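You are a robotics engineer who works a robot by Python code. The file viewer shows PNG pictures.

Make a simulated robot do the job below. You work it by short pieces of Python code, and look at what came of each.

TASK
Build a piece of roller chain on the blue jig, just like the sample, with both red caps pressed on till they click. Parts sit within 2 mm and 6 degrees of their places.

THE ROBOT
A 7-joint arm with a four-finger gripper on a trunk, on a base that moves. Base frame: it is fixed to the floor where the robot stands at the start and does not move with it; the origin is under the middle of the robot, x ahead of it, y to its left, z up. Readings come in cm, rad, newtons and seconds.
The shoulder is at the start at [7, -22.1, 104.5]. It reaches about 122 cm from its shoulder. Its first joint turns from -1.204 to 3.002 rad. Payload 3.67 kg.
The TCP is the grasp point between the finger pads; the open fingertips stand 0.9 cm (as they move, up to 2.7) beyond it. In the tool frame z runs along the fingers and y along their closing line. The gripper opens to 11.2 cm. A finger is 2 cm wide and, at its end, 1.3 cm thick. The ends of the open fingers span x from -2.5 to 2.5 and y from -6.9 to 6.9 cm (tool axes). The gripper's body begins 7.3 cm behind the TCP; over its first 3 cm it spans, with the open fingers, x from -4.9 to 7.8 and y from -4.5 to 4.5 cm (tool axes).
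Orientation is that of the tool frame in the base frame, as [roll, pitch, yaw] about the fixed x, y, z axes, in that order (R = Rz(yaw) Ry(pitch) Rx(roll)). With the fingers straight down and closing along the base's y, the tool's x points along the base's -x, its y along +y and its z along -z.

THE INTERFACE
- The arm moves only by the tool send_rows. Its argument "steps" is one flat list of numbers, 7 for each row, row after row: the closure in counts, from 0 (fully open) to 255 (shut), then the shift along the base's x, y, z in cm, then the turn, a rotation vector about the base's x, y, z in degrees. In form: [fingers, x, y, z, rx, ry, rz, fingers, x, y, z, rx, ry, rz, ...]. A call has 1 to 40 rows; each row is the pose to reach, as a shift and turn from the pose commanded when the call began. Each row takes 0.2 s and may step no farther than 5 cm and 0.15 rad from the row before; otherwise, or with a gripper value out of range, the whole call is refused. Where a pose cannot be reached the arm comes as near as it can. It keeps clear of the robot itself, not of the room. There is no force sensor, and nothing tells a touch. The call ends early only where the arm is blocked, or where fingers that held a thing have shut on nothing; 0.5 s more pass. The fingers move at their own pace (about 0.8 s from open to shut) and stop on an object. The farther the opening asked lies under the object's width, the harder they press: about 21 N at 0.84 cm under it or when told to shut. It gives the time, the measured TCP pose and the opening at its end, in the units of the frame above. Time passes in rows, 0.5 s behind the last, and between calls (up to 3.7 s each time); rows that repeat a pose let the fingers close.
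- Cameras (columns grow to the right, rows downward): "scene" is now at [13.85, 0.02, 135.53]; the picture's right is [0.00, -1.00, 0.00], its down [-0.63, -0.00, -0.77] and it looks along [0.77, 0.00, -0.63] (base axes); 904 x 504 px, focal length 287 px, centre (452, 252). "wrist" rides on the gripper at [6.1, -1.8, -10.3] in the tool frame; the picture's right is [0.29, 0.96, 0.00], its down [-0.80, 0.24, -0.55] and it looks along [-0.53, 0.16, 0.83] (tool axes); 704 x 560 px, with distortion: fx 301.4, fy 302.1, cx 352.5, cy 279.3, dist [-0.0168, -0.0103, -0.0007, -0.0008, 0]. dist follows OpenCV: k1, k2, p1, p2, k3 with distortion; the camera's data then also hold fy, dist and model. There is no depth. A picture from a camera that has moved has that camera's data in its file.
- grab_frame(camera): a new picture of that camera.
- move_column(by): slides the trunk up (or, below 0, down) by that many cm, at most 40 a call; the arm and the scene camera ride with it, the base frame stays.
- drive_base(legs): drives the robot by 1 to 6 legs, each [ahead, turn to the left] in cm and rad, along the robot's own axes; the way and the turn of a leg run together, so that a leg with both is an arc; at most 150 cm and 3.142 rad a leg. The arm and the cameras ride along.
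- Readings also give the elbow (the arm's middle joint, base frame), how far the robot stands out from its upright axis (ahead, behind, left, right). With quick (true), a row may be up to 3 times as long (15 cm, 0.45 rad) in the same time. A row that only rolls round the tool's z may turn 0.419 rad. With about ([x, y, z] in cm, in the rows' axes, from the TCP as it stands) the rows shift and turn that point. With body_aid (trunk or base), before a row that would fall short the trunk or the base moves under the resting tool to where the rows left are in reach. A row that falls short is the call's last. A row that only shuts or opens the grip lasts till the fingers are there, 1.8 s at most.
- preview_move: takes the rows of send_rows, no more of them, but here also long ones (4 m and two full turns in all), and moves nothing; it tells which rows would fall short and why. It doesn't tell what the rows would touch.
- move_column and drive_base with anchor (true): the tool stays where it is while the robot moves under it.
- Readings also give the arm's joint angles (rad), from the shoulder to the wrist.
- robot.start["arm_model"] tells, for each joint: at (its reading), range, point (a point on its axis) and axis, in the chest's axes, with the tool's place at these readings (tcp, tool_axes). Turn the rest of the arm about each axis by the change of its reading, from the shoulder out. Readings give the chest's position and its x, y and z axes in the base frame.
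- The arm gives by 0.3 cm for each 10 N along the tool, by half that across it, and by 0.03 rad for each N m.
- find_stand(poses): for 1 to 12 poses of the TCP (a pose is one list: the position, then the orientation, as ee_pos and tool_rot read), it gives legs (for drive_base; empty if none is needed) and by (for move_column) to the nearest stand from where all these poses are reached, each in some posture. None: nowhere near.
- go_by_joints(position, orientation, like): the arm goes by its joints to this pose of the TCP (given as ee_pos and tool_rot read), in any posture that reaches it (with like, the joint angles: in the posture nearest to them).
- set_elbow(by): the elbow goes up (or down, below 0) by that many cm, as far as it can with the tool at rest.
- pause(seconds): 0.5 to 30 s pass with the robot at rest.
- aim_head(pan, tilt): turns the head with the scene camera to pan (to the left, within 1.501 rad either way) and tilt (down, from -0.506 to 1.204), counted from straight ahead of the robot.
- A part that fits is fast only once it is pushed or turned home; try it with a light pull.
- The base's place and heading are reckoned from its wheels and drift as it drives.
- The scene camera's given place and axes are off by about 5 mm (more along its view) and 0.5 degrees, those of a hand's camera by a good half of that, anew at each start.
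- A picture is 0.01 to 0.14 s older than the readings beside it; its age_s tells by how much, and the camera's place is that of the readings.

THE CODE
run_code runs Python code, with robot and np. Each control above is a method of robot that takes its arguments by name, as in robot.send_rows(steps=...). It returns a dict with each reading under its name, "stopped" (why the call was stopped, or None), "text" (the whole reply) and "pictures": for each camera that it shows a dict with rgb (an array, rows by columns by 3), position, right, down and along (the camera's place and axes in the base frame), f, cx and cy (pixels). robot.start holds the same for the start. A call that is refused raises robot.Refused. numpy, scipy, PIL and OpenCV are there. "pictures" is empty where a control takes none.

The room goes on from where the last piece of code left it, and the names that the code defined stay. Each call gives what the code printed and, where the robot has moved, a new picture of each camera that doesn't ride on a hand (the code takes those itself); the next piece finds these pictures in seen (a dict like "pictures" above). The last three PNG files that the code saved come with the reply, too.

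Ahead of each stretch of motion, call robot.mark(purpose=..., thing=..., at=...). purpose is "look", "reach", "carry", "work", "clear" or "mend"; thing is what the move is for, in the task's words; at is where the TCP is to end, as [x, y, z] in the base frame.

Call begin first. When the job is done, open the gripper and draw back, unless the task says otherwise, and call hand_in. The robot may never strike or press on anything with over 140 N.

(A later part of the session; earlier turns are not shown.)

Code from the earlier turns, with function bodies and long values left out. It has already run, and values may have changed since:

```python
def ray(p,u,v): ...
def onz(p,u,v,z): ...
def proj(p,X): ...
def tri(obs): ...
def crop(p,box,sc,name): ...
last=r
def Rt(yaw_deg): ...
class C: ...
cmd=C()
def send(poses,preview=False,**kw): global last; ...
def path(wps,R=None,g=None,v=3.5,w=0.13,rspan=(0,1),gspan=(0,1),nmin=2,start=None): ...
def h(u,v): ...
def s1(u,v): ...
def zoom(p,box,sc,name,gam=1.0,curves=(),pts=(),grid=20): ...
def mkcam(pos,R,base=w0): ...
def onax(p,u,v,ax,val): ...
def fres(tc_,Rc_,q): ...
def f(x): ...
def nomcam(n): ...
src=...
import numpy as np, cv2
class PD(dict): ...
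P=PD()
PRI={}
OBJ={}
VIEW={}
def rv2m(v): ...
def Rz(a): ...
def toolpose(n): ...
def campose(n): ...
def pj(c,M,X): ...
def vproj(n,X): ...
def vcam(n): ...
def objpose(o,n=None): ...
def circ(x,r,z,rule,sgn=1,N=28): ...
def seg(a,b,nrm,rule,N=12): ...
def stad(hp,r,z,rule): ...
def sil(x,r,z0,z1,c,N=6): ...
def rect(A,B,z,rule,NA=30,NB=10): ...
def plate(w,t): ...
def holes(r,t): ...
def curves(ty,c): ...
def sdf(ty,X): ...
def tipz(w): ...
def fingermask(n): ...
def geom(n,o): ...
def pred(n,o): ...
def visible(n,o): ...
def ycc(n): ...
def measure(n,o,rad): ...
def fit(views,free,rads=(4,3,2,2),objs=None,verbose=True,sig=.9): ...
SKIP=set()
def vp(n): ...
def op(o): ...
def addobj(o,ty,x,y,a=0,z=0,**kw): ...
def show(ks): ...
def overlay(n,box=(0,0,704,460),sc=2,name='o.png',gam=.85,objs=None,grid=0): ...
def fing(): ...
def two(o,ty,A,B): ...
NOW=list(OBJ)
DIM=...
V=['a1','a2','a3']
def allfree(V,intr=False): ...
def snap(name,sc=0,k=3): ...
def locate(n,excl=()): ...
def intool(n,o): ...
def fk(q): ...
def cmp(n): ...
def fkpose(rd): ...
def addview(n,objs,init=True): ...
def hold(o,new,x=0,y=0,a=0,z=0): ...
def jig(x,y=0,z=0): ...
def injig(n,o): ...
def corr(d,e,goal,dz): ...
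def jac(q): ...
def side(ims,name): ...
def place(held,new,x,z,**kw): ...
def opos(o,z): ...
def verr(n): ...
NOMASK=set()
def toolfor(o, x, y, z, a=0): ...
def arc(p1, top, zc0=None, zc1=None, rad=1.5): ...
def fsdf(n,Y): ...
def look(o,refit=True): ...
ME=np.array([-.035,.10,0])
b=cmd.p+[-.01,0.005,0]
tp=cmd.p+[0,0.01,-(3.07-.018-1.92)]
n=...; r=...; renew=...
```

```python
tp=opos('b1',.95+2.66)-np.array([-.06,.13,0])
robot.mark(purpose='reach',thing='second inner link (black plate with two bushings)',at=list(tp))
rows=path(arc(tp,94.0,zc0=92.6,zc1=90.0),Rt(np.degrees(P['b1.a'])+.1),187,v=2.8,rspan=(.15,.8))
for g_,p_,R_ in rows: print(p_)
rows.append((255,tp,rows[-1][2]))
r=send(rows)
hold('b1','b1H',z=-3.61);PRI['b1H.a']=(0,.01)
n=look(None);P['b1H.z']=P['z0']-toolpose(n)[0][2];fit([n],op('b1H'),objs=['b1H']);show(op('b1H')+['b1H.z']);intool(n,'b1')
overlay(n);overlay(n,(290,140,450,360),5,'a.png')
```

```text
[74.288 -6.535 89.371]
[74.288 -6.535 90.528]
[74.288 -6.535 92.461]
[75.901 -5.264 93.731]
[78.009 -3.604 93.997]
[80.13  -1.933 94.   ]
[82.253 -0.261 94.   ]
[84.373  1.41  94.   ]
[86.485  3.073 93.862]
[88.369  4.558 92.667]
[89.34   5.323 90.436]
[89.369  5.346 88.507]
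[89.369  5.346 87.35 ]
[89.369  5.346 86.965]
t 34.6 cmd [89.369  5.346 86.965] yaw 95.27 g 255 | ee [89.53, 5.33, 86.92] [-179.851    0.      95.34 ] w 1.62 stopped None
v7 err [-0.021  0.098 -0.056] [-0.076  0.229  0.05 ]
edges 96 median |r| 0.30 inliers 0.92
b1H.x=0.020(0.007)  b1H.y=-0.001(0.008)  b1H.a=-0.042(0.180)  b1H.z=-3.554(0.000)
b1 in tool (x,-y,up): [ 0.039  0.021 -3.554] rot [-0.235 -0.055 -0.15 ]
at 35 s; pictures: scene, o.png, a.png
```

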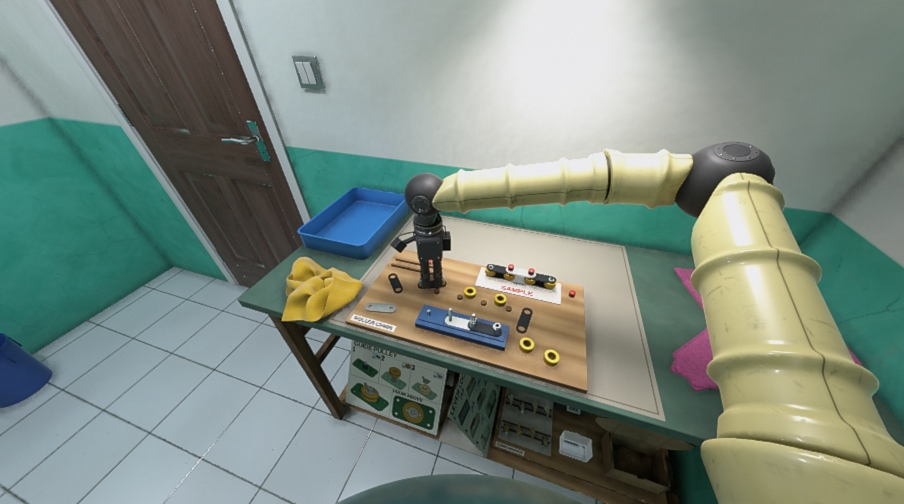

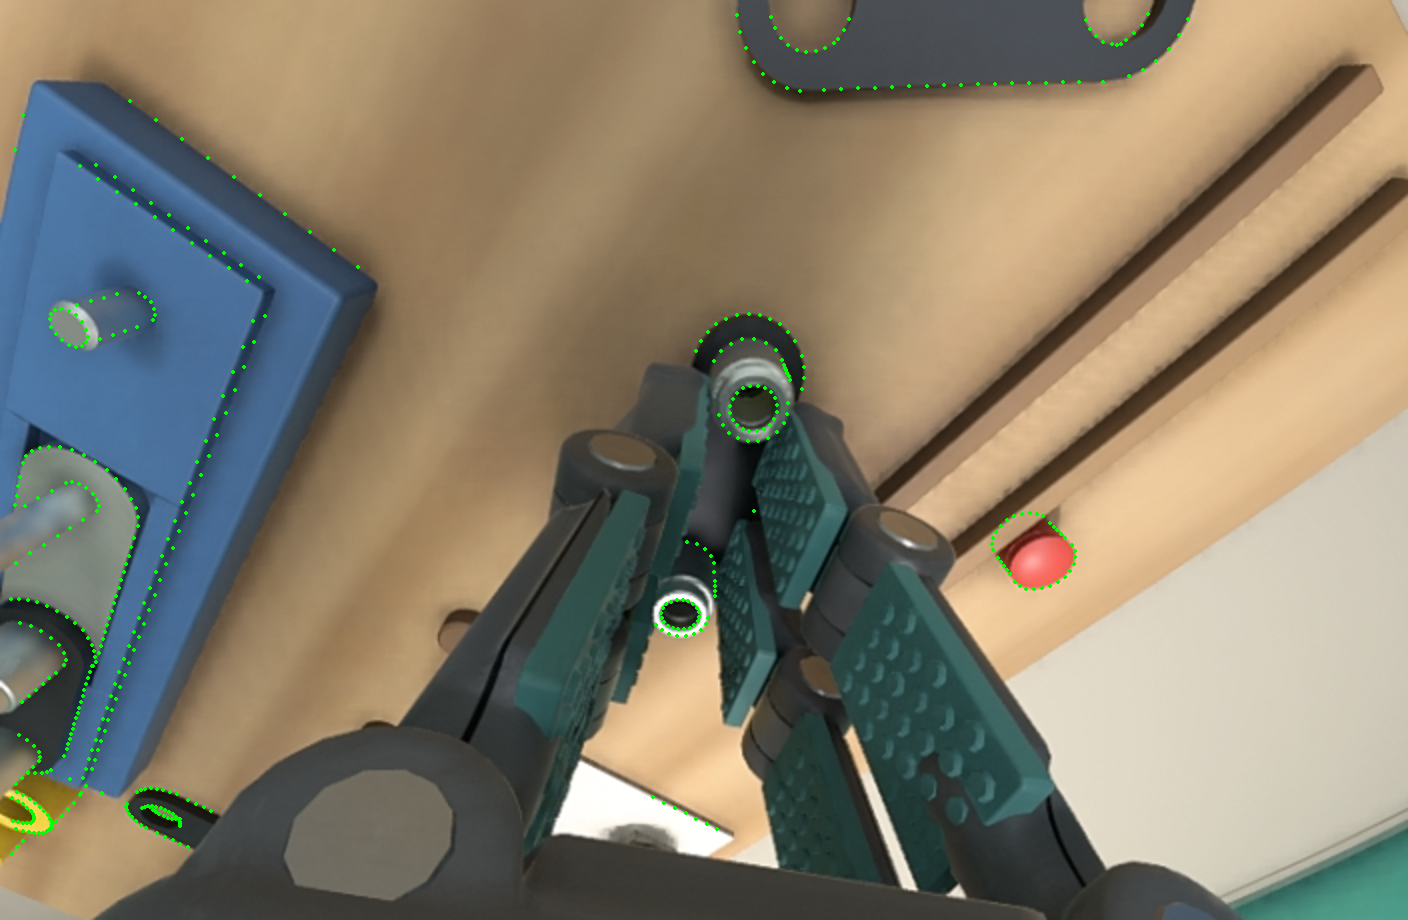

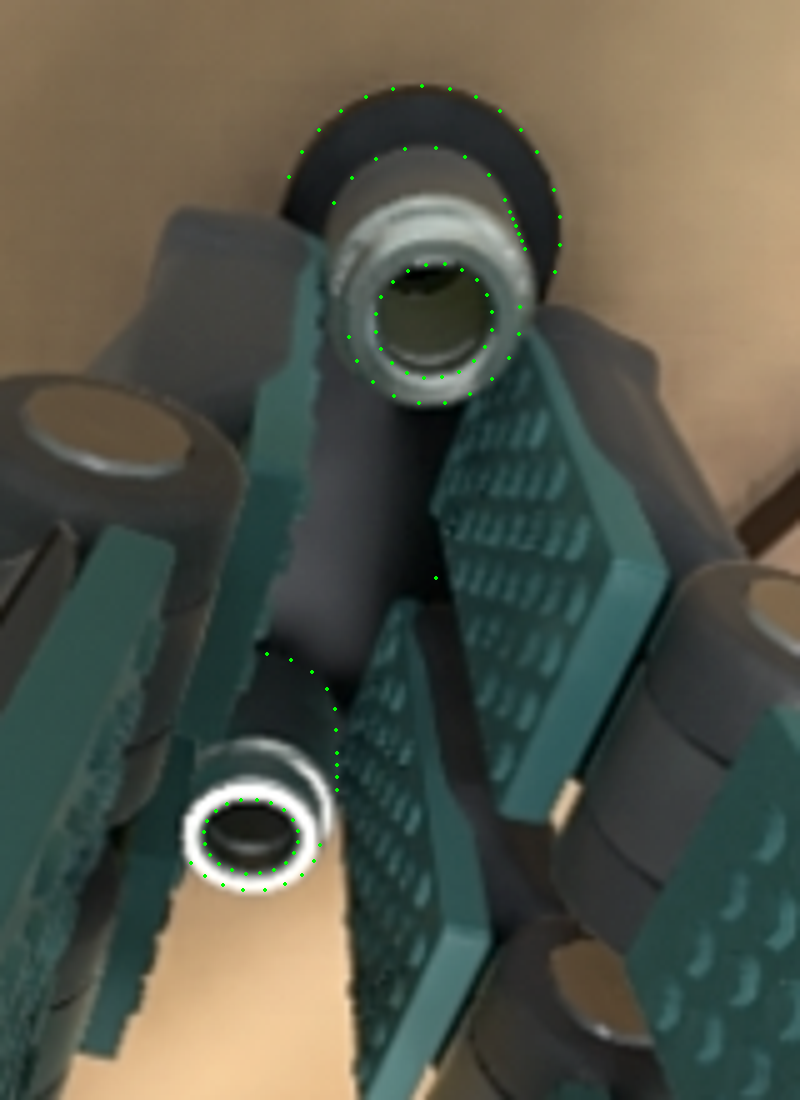

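```python
SKIP.add(('v7','c2'))
fit(V,allfree(V),rads=(2,2));show(['z0']+DIM);show(vp('he'));show(op('b1H'));P['b1H.z']=P['z0']-toolpose('v7')[0][2]
def feat(n,o,sx,z=0):
    q,R=objpose(o,n);return Rz(P['jig.a']).T@(q+R@[sx*P['pitch']/2,0,z]-jig(0))
pl=feat('v7','pinJ2',1,P['Hp']);print(pl)
E=np.array([verr(n) for n in V if n not in('a9',)]);print(E[4:].mean(0),E[4:].std(0))
ME=np.array([-.035,.11,0])
tp,tR=toolfor('b1H',pl[0]+P['pitch']/2,pl[1],pl[2]+.18)
robot.mark(purpose='carry',thing='second inner link (black plate with two bushings)',at=list(toolfor('b1H',5.06,0,1.98)[0]))
r=send(path(arc(tp-ME,tp[2]+1.3,zc0=cmd.p[2]+1.5),tR,255,v=2.6,rspan=(.1,.85)))
n,d,e=look('b1H');print(feat(n,'b1H',-1)-pl);overlay(n)
```

```text
edges 10839 median |r| 0.16 inliers 0.94
z0=83.341(0.014)  pitch=5.070(0.005)  t=0.413(0.006)  Wk=1.189(0.002)  Wg=1.208(0.002)  rh=0.704(0.003)  rg=0.404(0.009)  rp=0.382(0.002)  rpt=0.375(0.005)  Hp=4.031(0.015)  rb=0.798(0.002)  rbt=0.652(0.003)  rbi=0.442(0.002)  Hb=2.316(0.006)  Rr=1.427(0.003)  Rrt=1.427(0.002)  rr=0.835(0.002)  Hr=1.424(0.005)  rc=0.736(0.007)  rct=0.747(0.010)  Hc=1.200(0.027)  rs=0.691(0.003)  Hs=0.619(0.010)  cA=10.502(0.014)  cB=3.621(0.012)  cH=0.281(0.012)  jA=9.912(0.011)  jB=2.746(0.004)  jH=1.604(0.010)  tH=0.343(0.007)  tA=9.345(0.012)  tB=1.769(0.008)  pA=3.829(0.012)  peg=7.598(0.008)  rpeg=0.286(0.005)  rpegt=0.300(0.003)  pegH=3.408(0.010)
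he.x=5.970(0.012)  he.y=-1.927(0.009)  he.z=-9.577(0.015)  he.rx=0.170(0.027)  he.ry=-0.015(0.026)  he.rz=-0.042(0.040)
b1H.x=0.027(0.010)  b1H.y=0.000(0.009)  b1H.a=-0.060(0.177)
[2.551 0.045 5.627]
[-0.044  0.108 -0.003] [0.051 0.043 0.066]
t 36.9 cmd [77.387  2.963 92.689] yaw 71.95 g 255 | ee [77.33, 2.97, 92.68] [-179.966    0.115   71.849] w 1.62 stopped None
v8 err [-0.066  0.046 -0.029] [-0.203  0.024 -0.024]
  in grip now [ 0.031 -0.001 -0.096] was [ 0.027  0.    -0.06 ]
b1H in jig: [5.003 0.052 5.778] rot [-0.04   0.2   -0.024]
[-0.083  0.008  0.16 ]
at 37 s; pictures: scene, o.png
```

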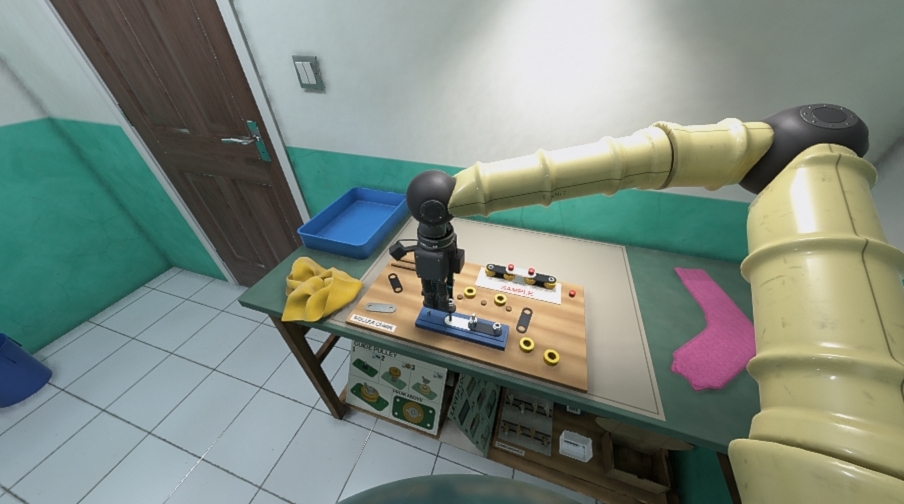

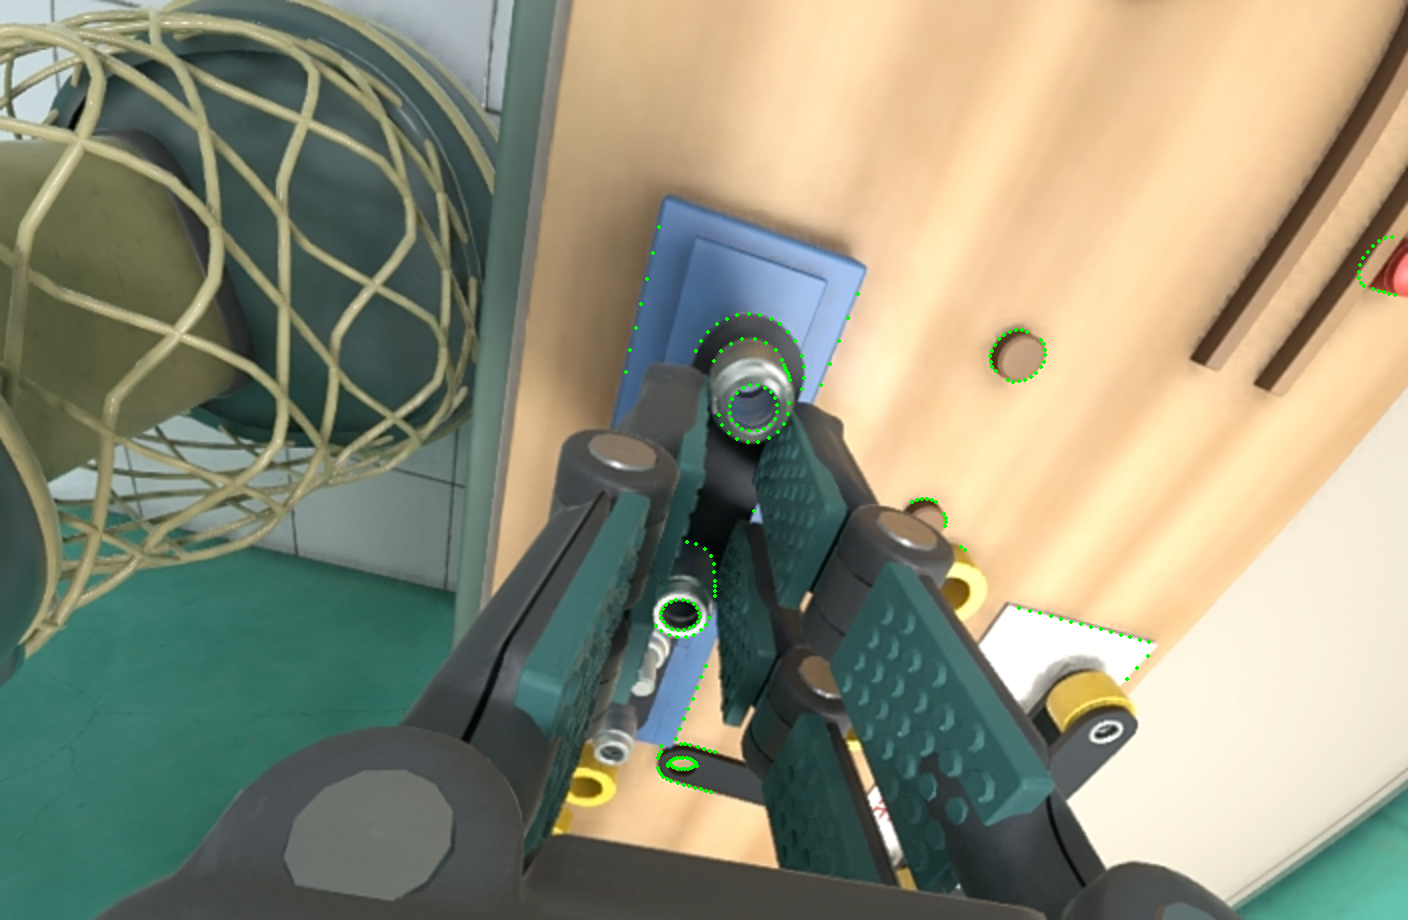

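```python
src3=src[src.index('def curves'):src.index('def sdf')].replace("rect(P['jA'],P['jB'],0,'wide')","rect(P['jA0'],P['jB0'],0,'front')");exec(src3)
P['jA0']=P['jA'];P['jB0']=P['jB'];DIM+=['jA0','jB0'];SKIP.add(('v8','c2'))
fit(V,allfree(V),rads=(2,2));show(['z0','jA','jB','jA0','jB0','jH','peg']);show(vp('v8'))
pl=feat('v7','pinJ2',1,P['Hp']);off=feat('v8','b1H',-1)-pl;print(off)
J_=Rz(P['jig.a']);b=cmd.p-J_@[off[0],off[1],0]*.35
r=send([(255,b+[0,0,-.12],cmd.R),(255,b+[0,0,-.3],cmd.R),(255,b+[0,0,-.45],cmd.R)])
n,d,e=look('b1H');print(feat(n,'b1H',-1)-pl)
```

```text
edges 11092 median |r| 0.16 inliers 0.94
z0=83.337(0.014)  jA=9.950(0.014)  jB=2.746(0.004)  jA0=9.914(0.011)  jB0=2.701(0.009)  jH=1.595(0.010)  peg=7.598(0.008)
v8.x=-0.073(0.018)  v8.y=0.043(0.018)  v8.z=-0.024(0.024)  v8.rx=-0.193(0.058)  v8.ry=0.017(0.058)  v8.rz=0.007(0.047)
[-0.086  0.006  0.16 ]
t 37.8 cmd [77.398  2.991 92.239] yaw 71.95 g 255 | ee [77.3, 2.96, 92.21] [-179.966    0.115   71.849] w 1.62 stopped None
v9 err [-0.03   0.12   0.006] [-0.159  0.032 -0.037]
  in grip now [ 0.035 -0.002 -0.109] was [ 0.034  0.001 -0.085]
b1H in jig: [5.118 0.042 5.366] rot [-0.019  0.161 -0.076]
[ 0.032 -0.009 -0.261]
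at 38 s; pictures: scene
```

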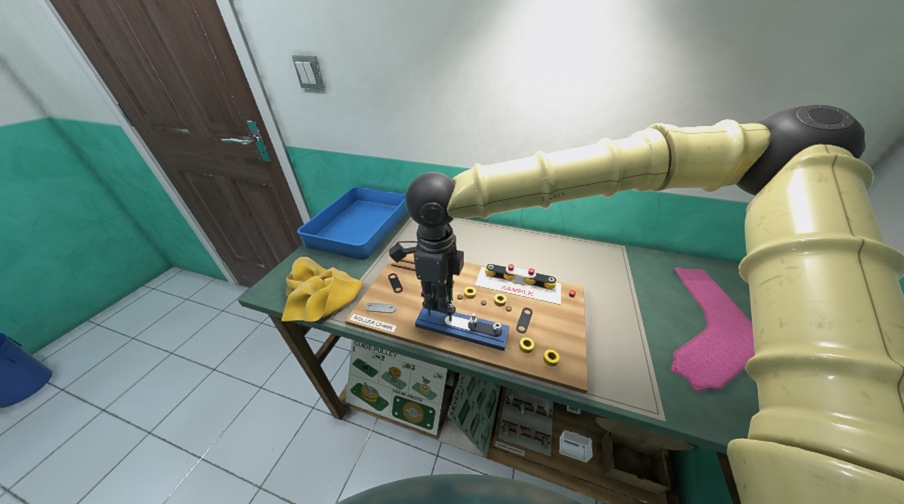

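```python
ME=np.array([-.045,.10,0])
tp,_=toolfor('b1H',5.065,0,P['pegH']+.15);tp=tp-ME
rows=path([tp],v=.9)+[(255,tp+[0,0,-.25],cmd.R),(255,tp+[0,0,-.48],cmd.R)]
r=send(rows)
n,d,e=look('b1H')
if verr(n)[2]<.15 and abs(e[1]-.16)<.25:
    tp=cmd.p+[0,0,1.97-(d[2]-verr(n)[2])]
    r=send(path([tp],v=.6));print(fkpose(r)[0]-cmd.p)
    if fkpose(r)[0][2]-cmd.p[2]<.25:
        robot.mark(purpose='clear',thing='second inner link (black plate with two bushings)',at=list(cmd.p+[0,0,4]))
        r=send([(160,tp,cmd.R)])
        place('b1H','bL',5.064,2.0,more=['bL.z']);PRI['bL.z']=(2.0,.1)
        for k in V[-2:]:SKIP.add((k,'pinJ2'))
        renew('pinJ2','pinJ3');renew('bR','bR2')
        n=look(None);NOMASK|={(n,'bL'),(n,'bR2'),(n,'pinJ3')};fit([n],vp(n)+op('bL')+['bL.z']);injig(n,'bL');overlay(n)
```

```text
t 38.9 cmd [77.435  2.937 89.963] yaw 71.95 g 255 | ee [77.33, 2.84, 90.06] [-179.966    0.115   71.849] w 1.62 stopped None
v10 err [-0.078  0.081  0.045] [-0.177 -0.01   0.023]
  in grip now [ 0.039 -0.001 -0.155] was [ 0.034  0.001 -0.085]
b1H in jig: [5.027 0.021 3.13 ] rot [-0.065  0.165 -0.017]
t 39.6 cmd [77.435  2.937 88.849] yaw 71.95 g 255 | ee [77.26, 2.87, 88.96] [-179.909    0.115   71.849] w 1.62 stopped None
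[-0.09   0.046 -0.078]
t 40.2 cmd [77.435  2.937 88.849] yaw 71.95 g 160 | ee [77.42, 2.85, 88.78] [-179.909    0.115   71.849] w 4.21 stopped None
v11 err [-0.035  0.077 -0.069] [-0.09   0.006  0.055]
edges 394 median |r| 0.24 inliers 0.88
bL in jig: [ 5.021 -0.005  2.01 ] rot [0.   0.   0.05]
at 40 s; pictures: scene, o.png
```

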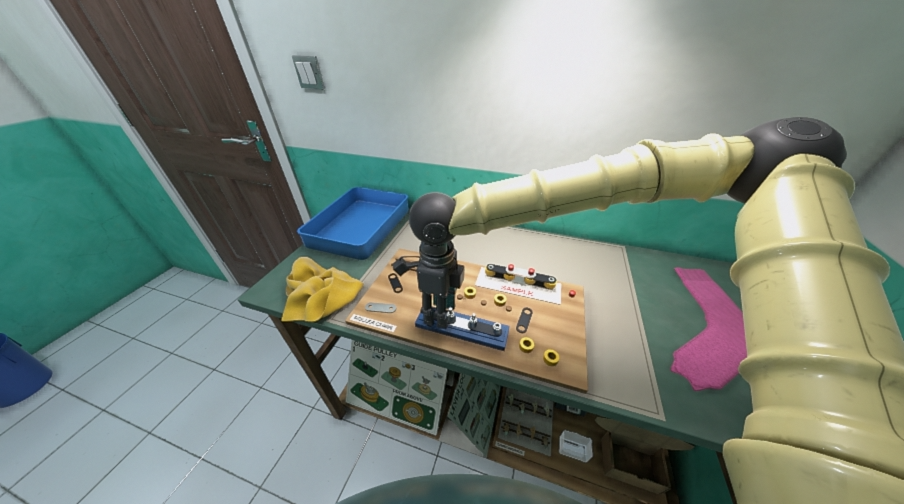

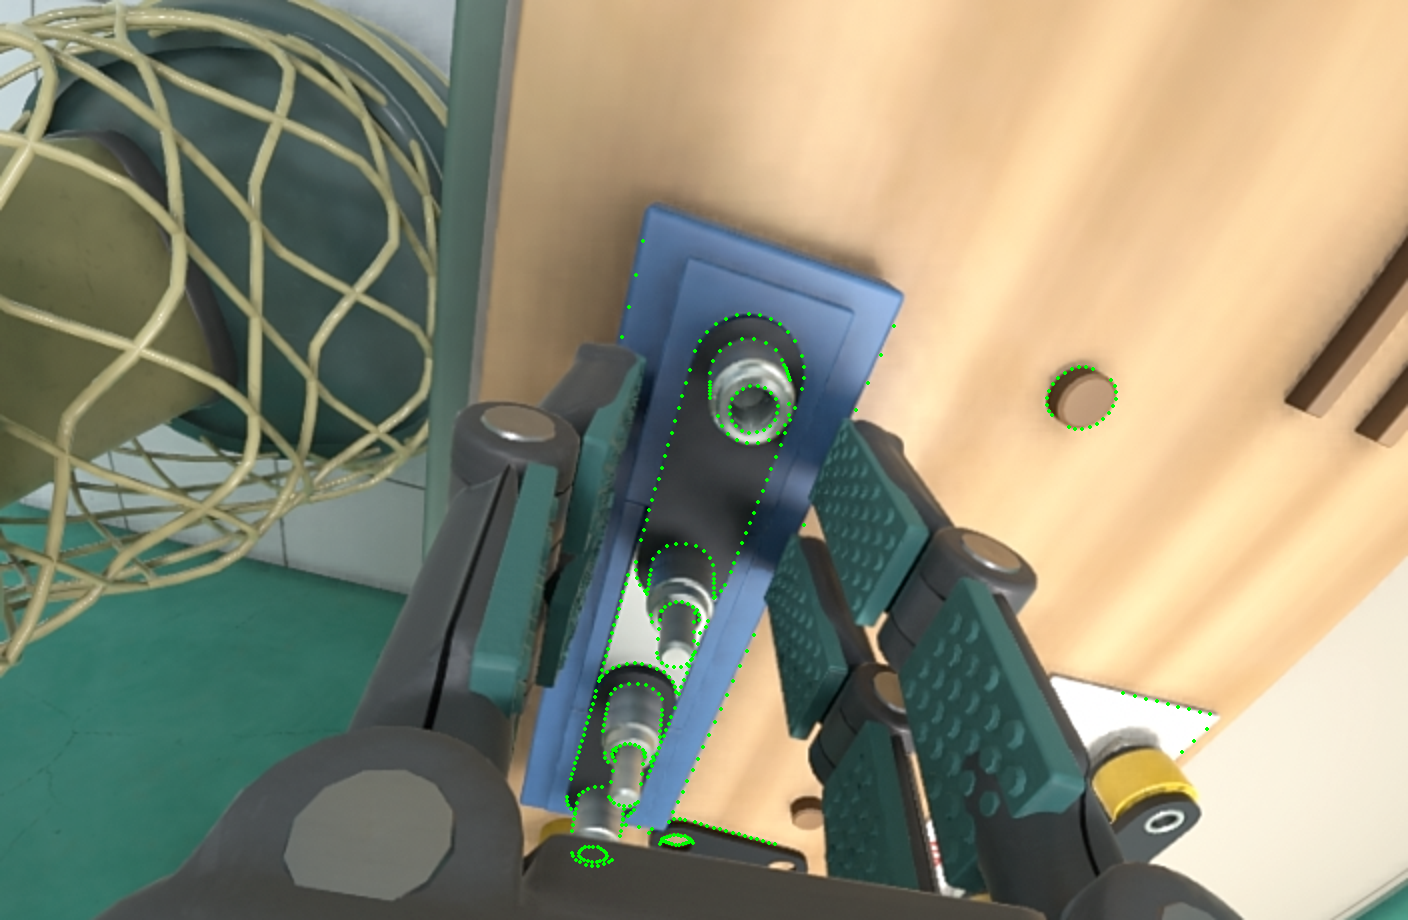

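```python
ME=np.array([-.045,.10,0]);JA=np.degrees(P['jig.a'])
def pick(o,new,thing,tip,yaw,gopen,top=93.8,zc0=92.5,zc1=89.5,me=None,gspan=(0,1)):
    tp=opos(o,tip+2.69)-(ME if me is None else me)
    robot.mark(purpose='reach',thing=thing,at=list(tp))
    rows=path(arc(tp,top,zc0=zc0,zc1=zc1),Rt(yaw),gopen,v=2.8,rspan=(.15,.8),gspan=gspan);rows.append((255,tp,rows[-1][2]))
    send(rows);hold(o,new,z=-tip-2.69);PRI[new+'.a']=(0,.01)
    n=look(None);P[new+'.z']=P['z0']-toolpose(n)[0][2];fit([n],op(new),objs=[new]);show(op(new)+[new+'.z']);intool(n,o)
    return n
n=pick('r4','r4H','first yellow roller',.82,JA,160)
overlay(n)
```

```text
t 43.0 cmd [85.81  -4.192 86.847] yaw 71.90 g 255 | ee [85.83, -4.33, 86.88] [-179.68    -0.172   71.677] w 2.6 stopped None
v12 err [-0.03   0.032  0.046] [ 0.275  0.289 -0.159]
edges 72 median |r| 0.32 inliers 0.78
r4H.x=0.035(0.009)  r4H.y=-0.012(0.011)  r4H.z=-3.556(0.000)
r4 in tool (x,-y,up): [ 0.05   0.013 -3.556] rot [ -0.275  -0.288 -71.743]
at 43 s; pictures: scene, o.png
```

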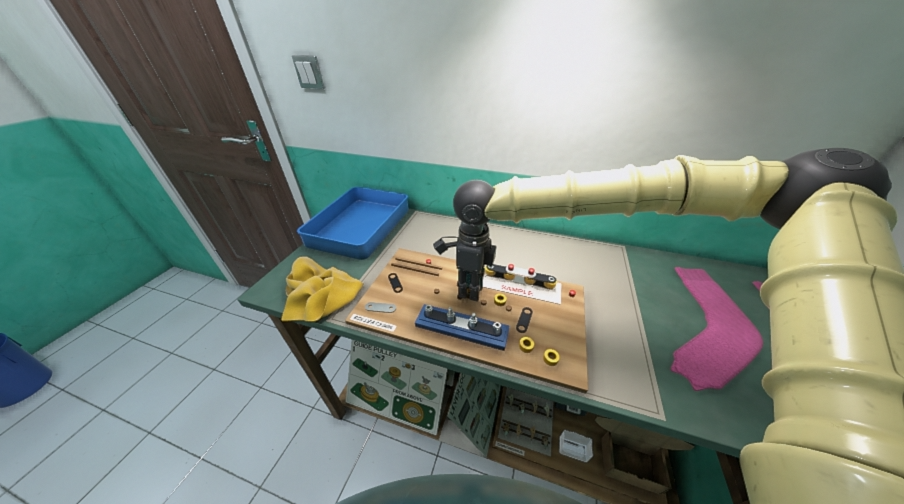

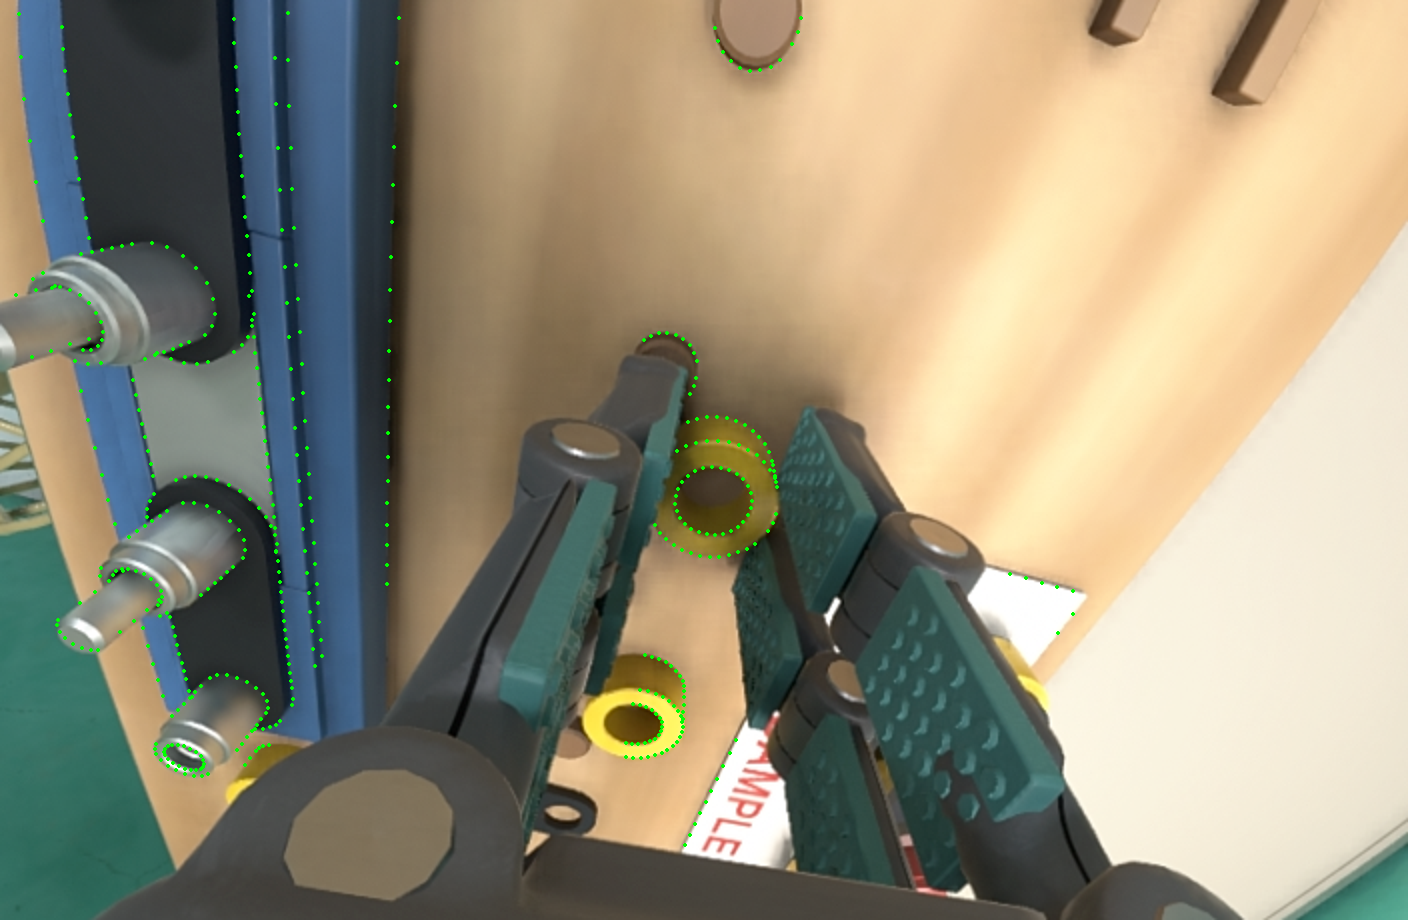

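```python
def local(k=3,extra=()):
    vs=V[-k:];os_=[o for o in NOW if o not in('jig','card') and OBJ[o]['ty']!='stub' and (OBJ[o].get('more') or OBJ[o].get('held'))]
    vs=[n for n in V if n in vs or any(o in VIEW[n] for o in extra)]
    fit(vs,sum([vp(n) for n in vs],[])+sum([op(o)+OBJ[o].get('more',[]) for o in os_ if o in extra or OBJ[o].get('held')],[]),rads=(3,2,2))
local(2,['bL','bR2','pinJ3']);P['r4H.z']=P['z0']-toolpose(n)[0][2];fit([n],op('r4H'),objs=['r4H']);show(op('r4H')+['r4H.z'])
for o_ in('bL','bR2','pinJ3'):injig(n,o_)
def carry(o,goal,z,thing,zend,yaw=0,zc0=None,top=None,a=None):
    tp,tR=toolfor(o,goal[0],goal[1],z,yaw)
    robot.mark(purpose='carry',thing=thing,at=list(toolfor(o,goal[0],goal[1],zend,yaw)[0]))
    zsafe=P['z0']+5.65-P[o+'.z']
    rows=path(arc(tp-ME,top or zsafe+1.7,zc0=zc0 or cmd.p[2]+2.5,zc1=max(tp[2],zsafe+.4)),tR,255,v=2.5,rspan=(.12,.8))
    return rows
goal=feat(n,'bL',1);print(goal)
rows=carry('r4H',goal,4.6,'first yellow roller',2.42);rows.append((255,rows[-1][1]+[0,0,-.5],rows[-1][2]))
for g_,p_,R_ in rows: print(p_)
send(rows);n,d,e=look('r4H');print(d-goal);overlay(n)
```

```text
edges 896 median |r| 0.20 inliers 0.89
edges 72 median |r| 0.31 inliers 0.81
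r4H.x=0.042(0.009)  r4H.y=-0.008(0.011)  r4H.z=-3.539(0.000)
bL in jig: [ 5.021 -0.026  1.999] rot [0.    0.    0.055]
bR2 in jig: [-5.05   0.039  2.   ] rot [ 0.     0.    -0.382]
pinJ3 in jig: [-0.016 -0.005  1.603] rot [0.    0.    0.217]
[ 7.557 -0.024  1.999]
[85.81  -4.192 87.27 ]
[85.81  -4.192 88.541]
[85.706 -4.062 90.618]
[84.996 -3.174 92.633]
[83.79  -1.668 93.913]
[82.356  0.124 94.226]
[80.9    1.944 94.211]
[79.455  3.75  93.961]
[78.274  5.226 93.158]
[78.22   5.294 91.9  ]
[78.22   5.294 91.476]
[78.22   5.294 90.976]
t 45.9 cmd [78.22   5.294 90.976] yaw 71.90 g 255 | ee [78.15, 5.32, 91.06] [-179.966    0.057   71.505] w 2.6 stopped None
v13 err [-0.068  0.096  0.024] [-0.085  0.09  -0.259]
  in grip now [0.047 0.018] was [ 0.042 -0.008]
r4H in jig: [7.539 0.    4.124] rot [ 0.058  0.109 -0.258]
[-0.018  0.024  2.125]
at 46 s; pictures: scene, o.png
```

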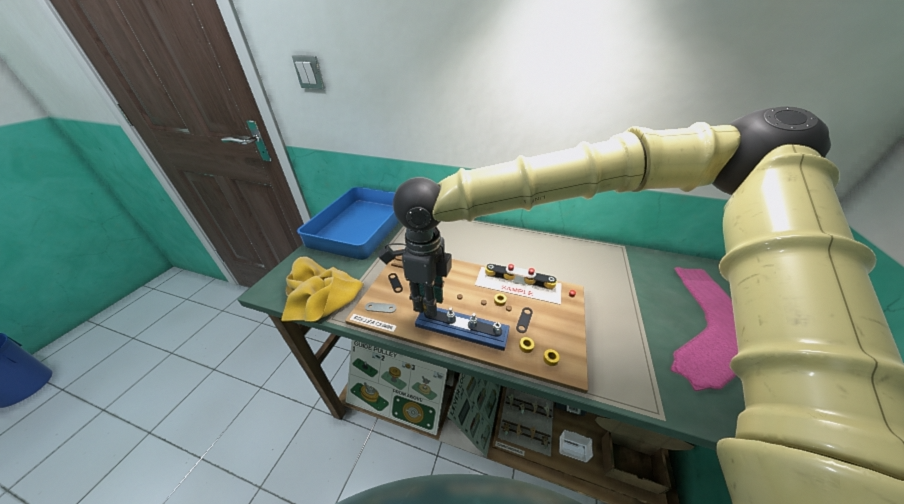

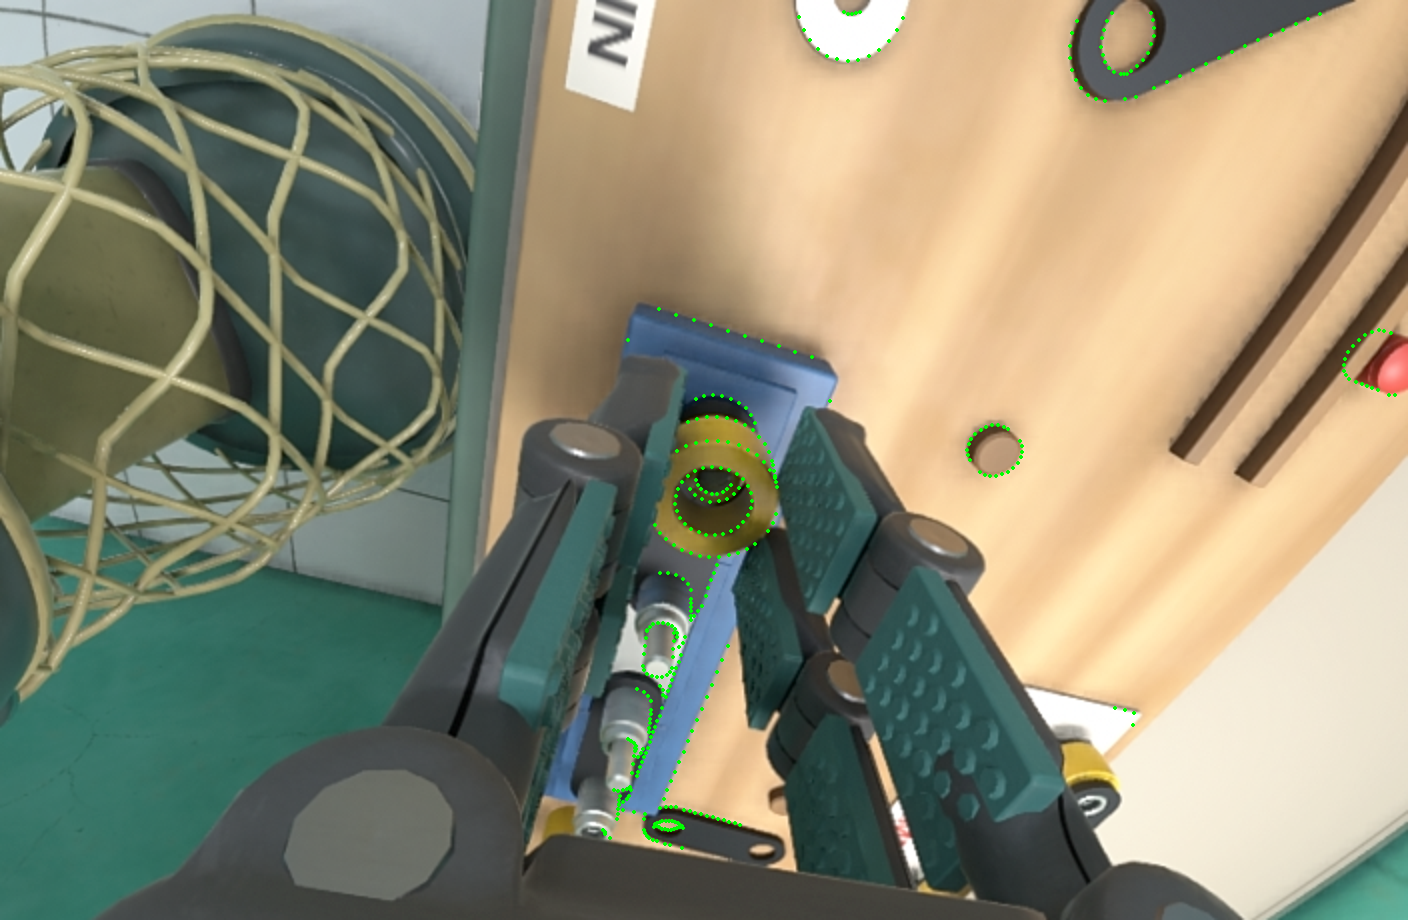

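```python
OBJ['c2']['skip']=True
def seat(o,new,zend,thing,gopen,d,n,x):
    tp=cmd.p+[0,0,zend-(d[2]-verr(n)[2])]
    r=send(path([tp],v=.6));ez=fkpose(r)[0]-cmd.p;print('fk err',ez)
    if ez[2]>.25: print('NOT SEATED');return None
    robot.mark(purpose='clear',thing=thing,at=list(cmd.p+[0,0,4]))
    send([(gopen,tp,cmd.R)])
    place(o,new,x,zend,more=[new+'.z']);PRI[new+'.z']=(zend,.15)
    n=look(None);NOMASK.add((n,new));fit([n],vp(n)+op(new)+[new+'.z']);injig(n,new);return n
J_=Rz(P['jig.a']);off=d-goal;b=cmd.p-J_@[off[0],off[1],0]*.3
send([(255,b+[0,0,-.25],cmd.R),(255,b+[0,0,-.5],cmd.R)])
n,d,e=look('r4H')
if verr(n)[2]<.14:
    n2=seat('r4H','R4',2.42,'first yellow roller',160,d,n,7.56)
    if n2:n=n2
overlay(n)
```

```text
t 46.5 cmd [78.229  5.296 90.476] yaw 71.90 g 255 | ee [78.28, 5.27, 90.55] [-179.909    0.115   71.505] w 2.6 stopped None
v14 err [0.027 0.128 0.04 ] [-0.076  0.138 -0.191]
  in grip now [0.044 0.005] was [ 0.042 -0.008]
r4H in jig: [ 7.604 -0.085  3.64 ] rot [ 0.107  0.115 -0.191]
t 47.4 cmd [78.229  5.296 89.296] yaw 71.90 g 255 | ee [78.32, 5.31, 89.44] [-179.909    0.057   71.505] w 2.6 stopped None
fk err [-0.018  0.19  -0.001]
t 47.9 cmd [78.229  5.296 89.296] yaw 71.90 g 160 | ee [78.34, 5.29, 89.41] [-179.909    0.057   71.505] w 4.21 stopped None
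v15 err [0.    0.139 0.012] [ 0.038  0.079 -0.191]
edges 367 median |r| 0.26 inliers 0.86
R4 in jig: [ 7.641 -0.044  2.393] rot [0. 0. 0.]
at 48 s; pictures: scene, o.png
```

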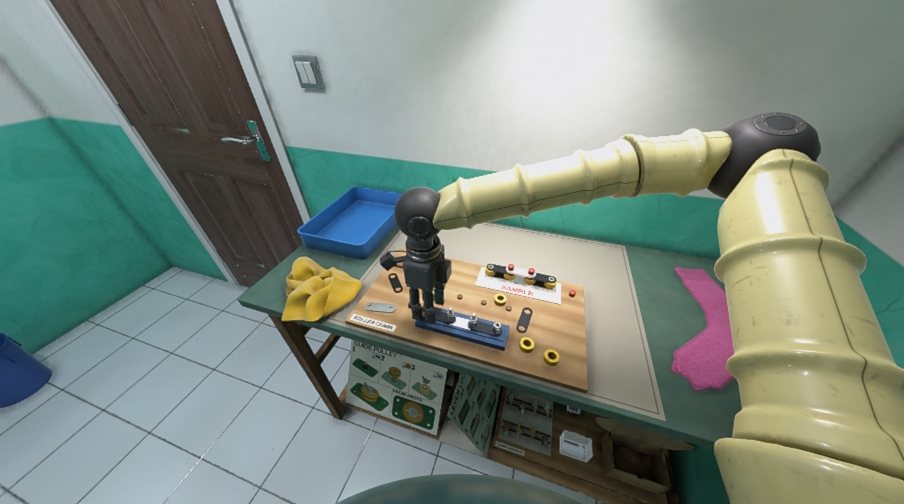

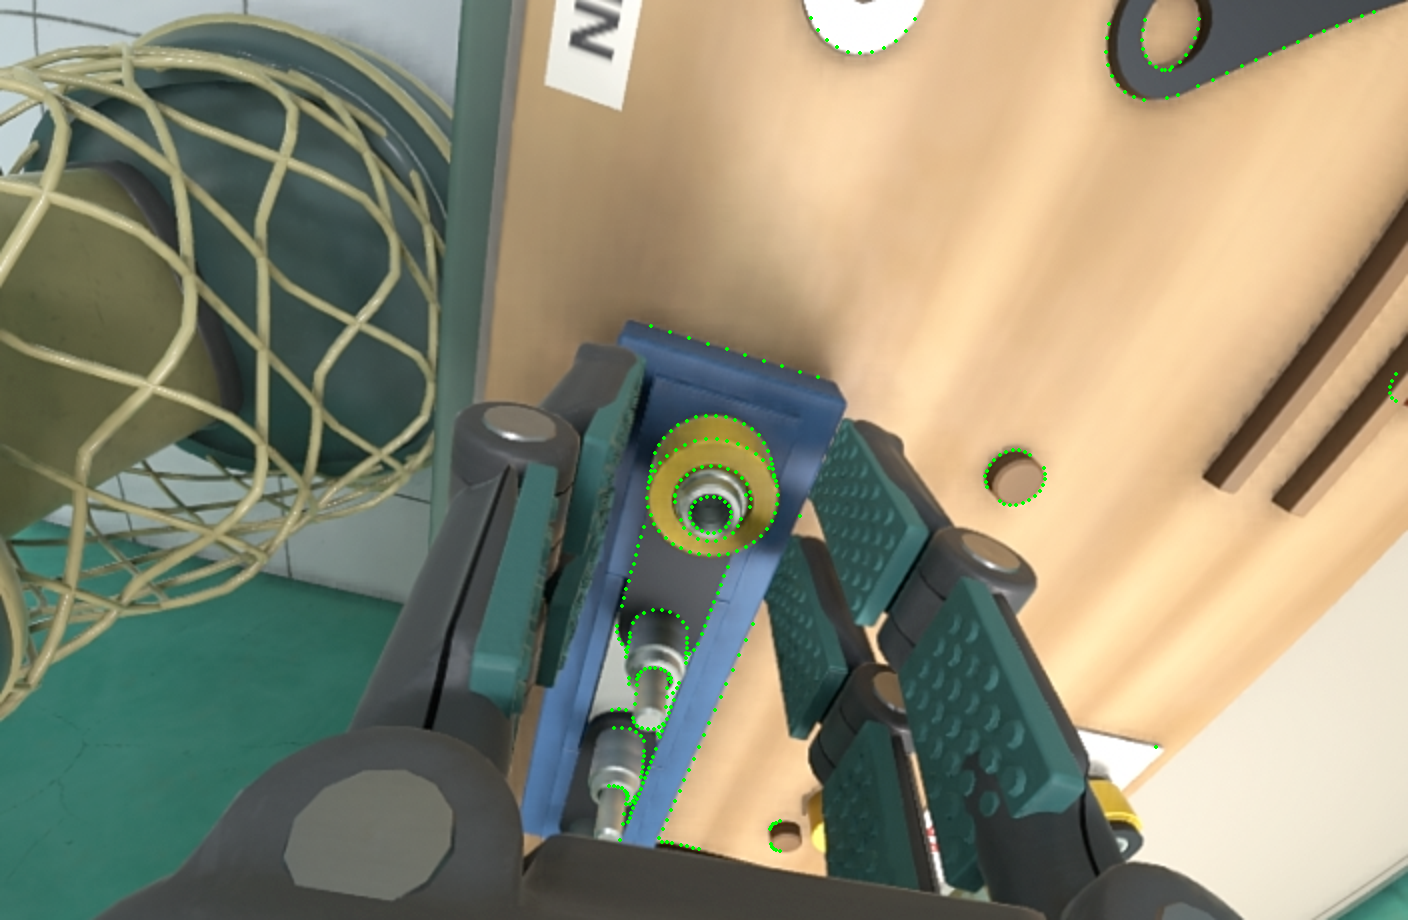

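```python
for k in('v14','v15'):SKIP.add((k,'bL'))
renew('bL','bL2');renew('pinJ3','pinJ4')
n=pick('r3','r3H','second yellow roller',.82,JA,160)
local(1,['bL2','pinJ4']);injig(n,'bL2');injig(n,'pinJ4');show(op('r3H'));overlay(n,name='a.png')
assert 2.45<last['gripper_width']<2.75
goal=feat(n,'bL2',-1);print(goal)
def down(rows,zs):
    g,p,R=rows[-1];return rows+[(g,p+[0,0,-z],R) for z in zs]
rows=down(carry('r3H',goal*[1,.5,1],4.15,'second yellow roller',2.42),[.28,.55])
send(rows);n,d,e=look('r3H');print(d-goal)
if verr(n)[2]<.14:
    n2=seat('r3H','R3',2.42,'second yellow roller',160,d,n,2.53)
    if n2:n=n2
overlay(n)
```

```text
t 51.3 cmd [ 83.402 -11.276  86.847] yaw 71.90 g 255 | ee [83.39, -11.25, 86.9] [-179.851    0.      71.677] w 2.61 stopped None
v16 err [-0.054  0.19   0.047] [-0.023  0.263 -0.249]
edges 73 median |r| 0.26 inliers 0.78
r3H.x=-0.051(0.009)  r3H.y=-0.008(0.011)  r3H.z=-3.557(0.000)
r3 in tool (x,-y,up): [-0.076 -0.051 -3.557] rot [  0.022  -0.263 -71.653]
edges 509 median |r| 0.19 inliers 0.93
bL2 in jig: [ 5.021 -0.026  2.   ] rot [0.    0.    0.055]
pinJ4 in jig: [-0.009 -0.002  1.594] rot [0.    0.    0.169]
r3H.x=-0.051(0.009)  r3H.y=-0.008(0.011)
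[ 2.486 -0.029  2.   ]
t 54.6 cmd [76.665  0.566 90.494] yaw 71.90 g 255 | ee [76.64, 0.59, 90.49] [-179.851    0.057   71.677] w 2.61 stopped None
v17 err [-0.     0.178 -0.063] [-0.115  0.227 -0.191]
  in grip now [-0.047  0.027] was [-0.051 -0.008]
r3H in jig: [ 2.563 -0.021  3.538] rot [ 0.18  0.18 -0.19]
[0.077 0.008 1.538]
t 55.5 cmd [76.665  0.566 89.314] yaw 71.90 g 255 | ee [76.73, 0.54, 89.32] [-179.851    0.      71.677] w 2.61 stopped None
fk err [-0.085  0.057 -0.085]
t 56.2 cmd [76.665  0.566 89.314] yaw 71.90 g 160 | ee [76.63, 0.55, 89.48] [-179.851    0.      71.677] w 4.13 stopped None
v18 err [-0.042  0.152 -0.033] [-0.037  0.102 -0.249]
edges 527 median |r| 0.24 inliers 0.79
R3 in jig: [2.425 0.008 2.346] rot [0. 0. 0.]
at 56 s; pictures: scene, a.png, o.png
```

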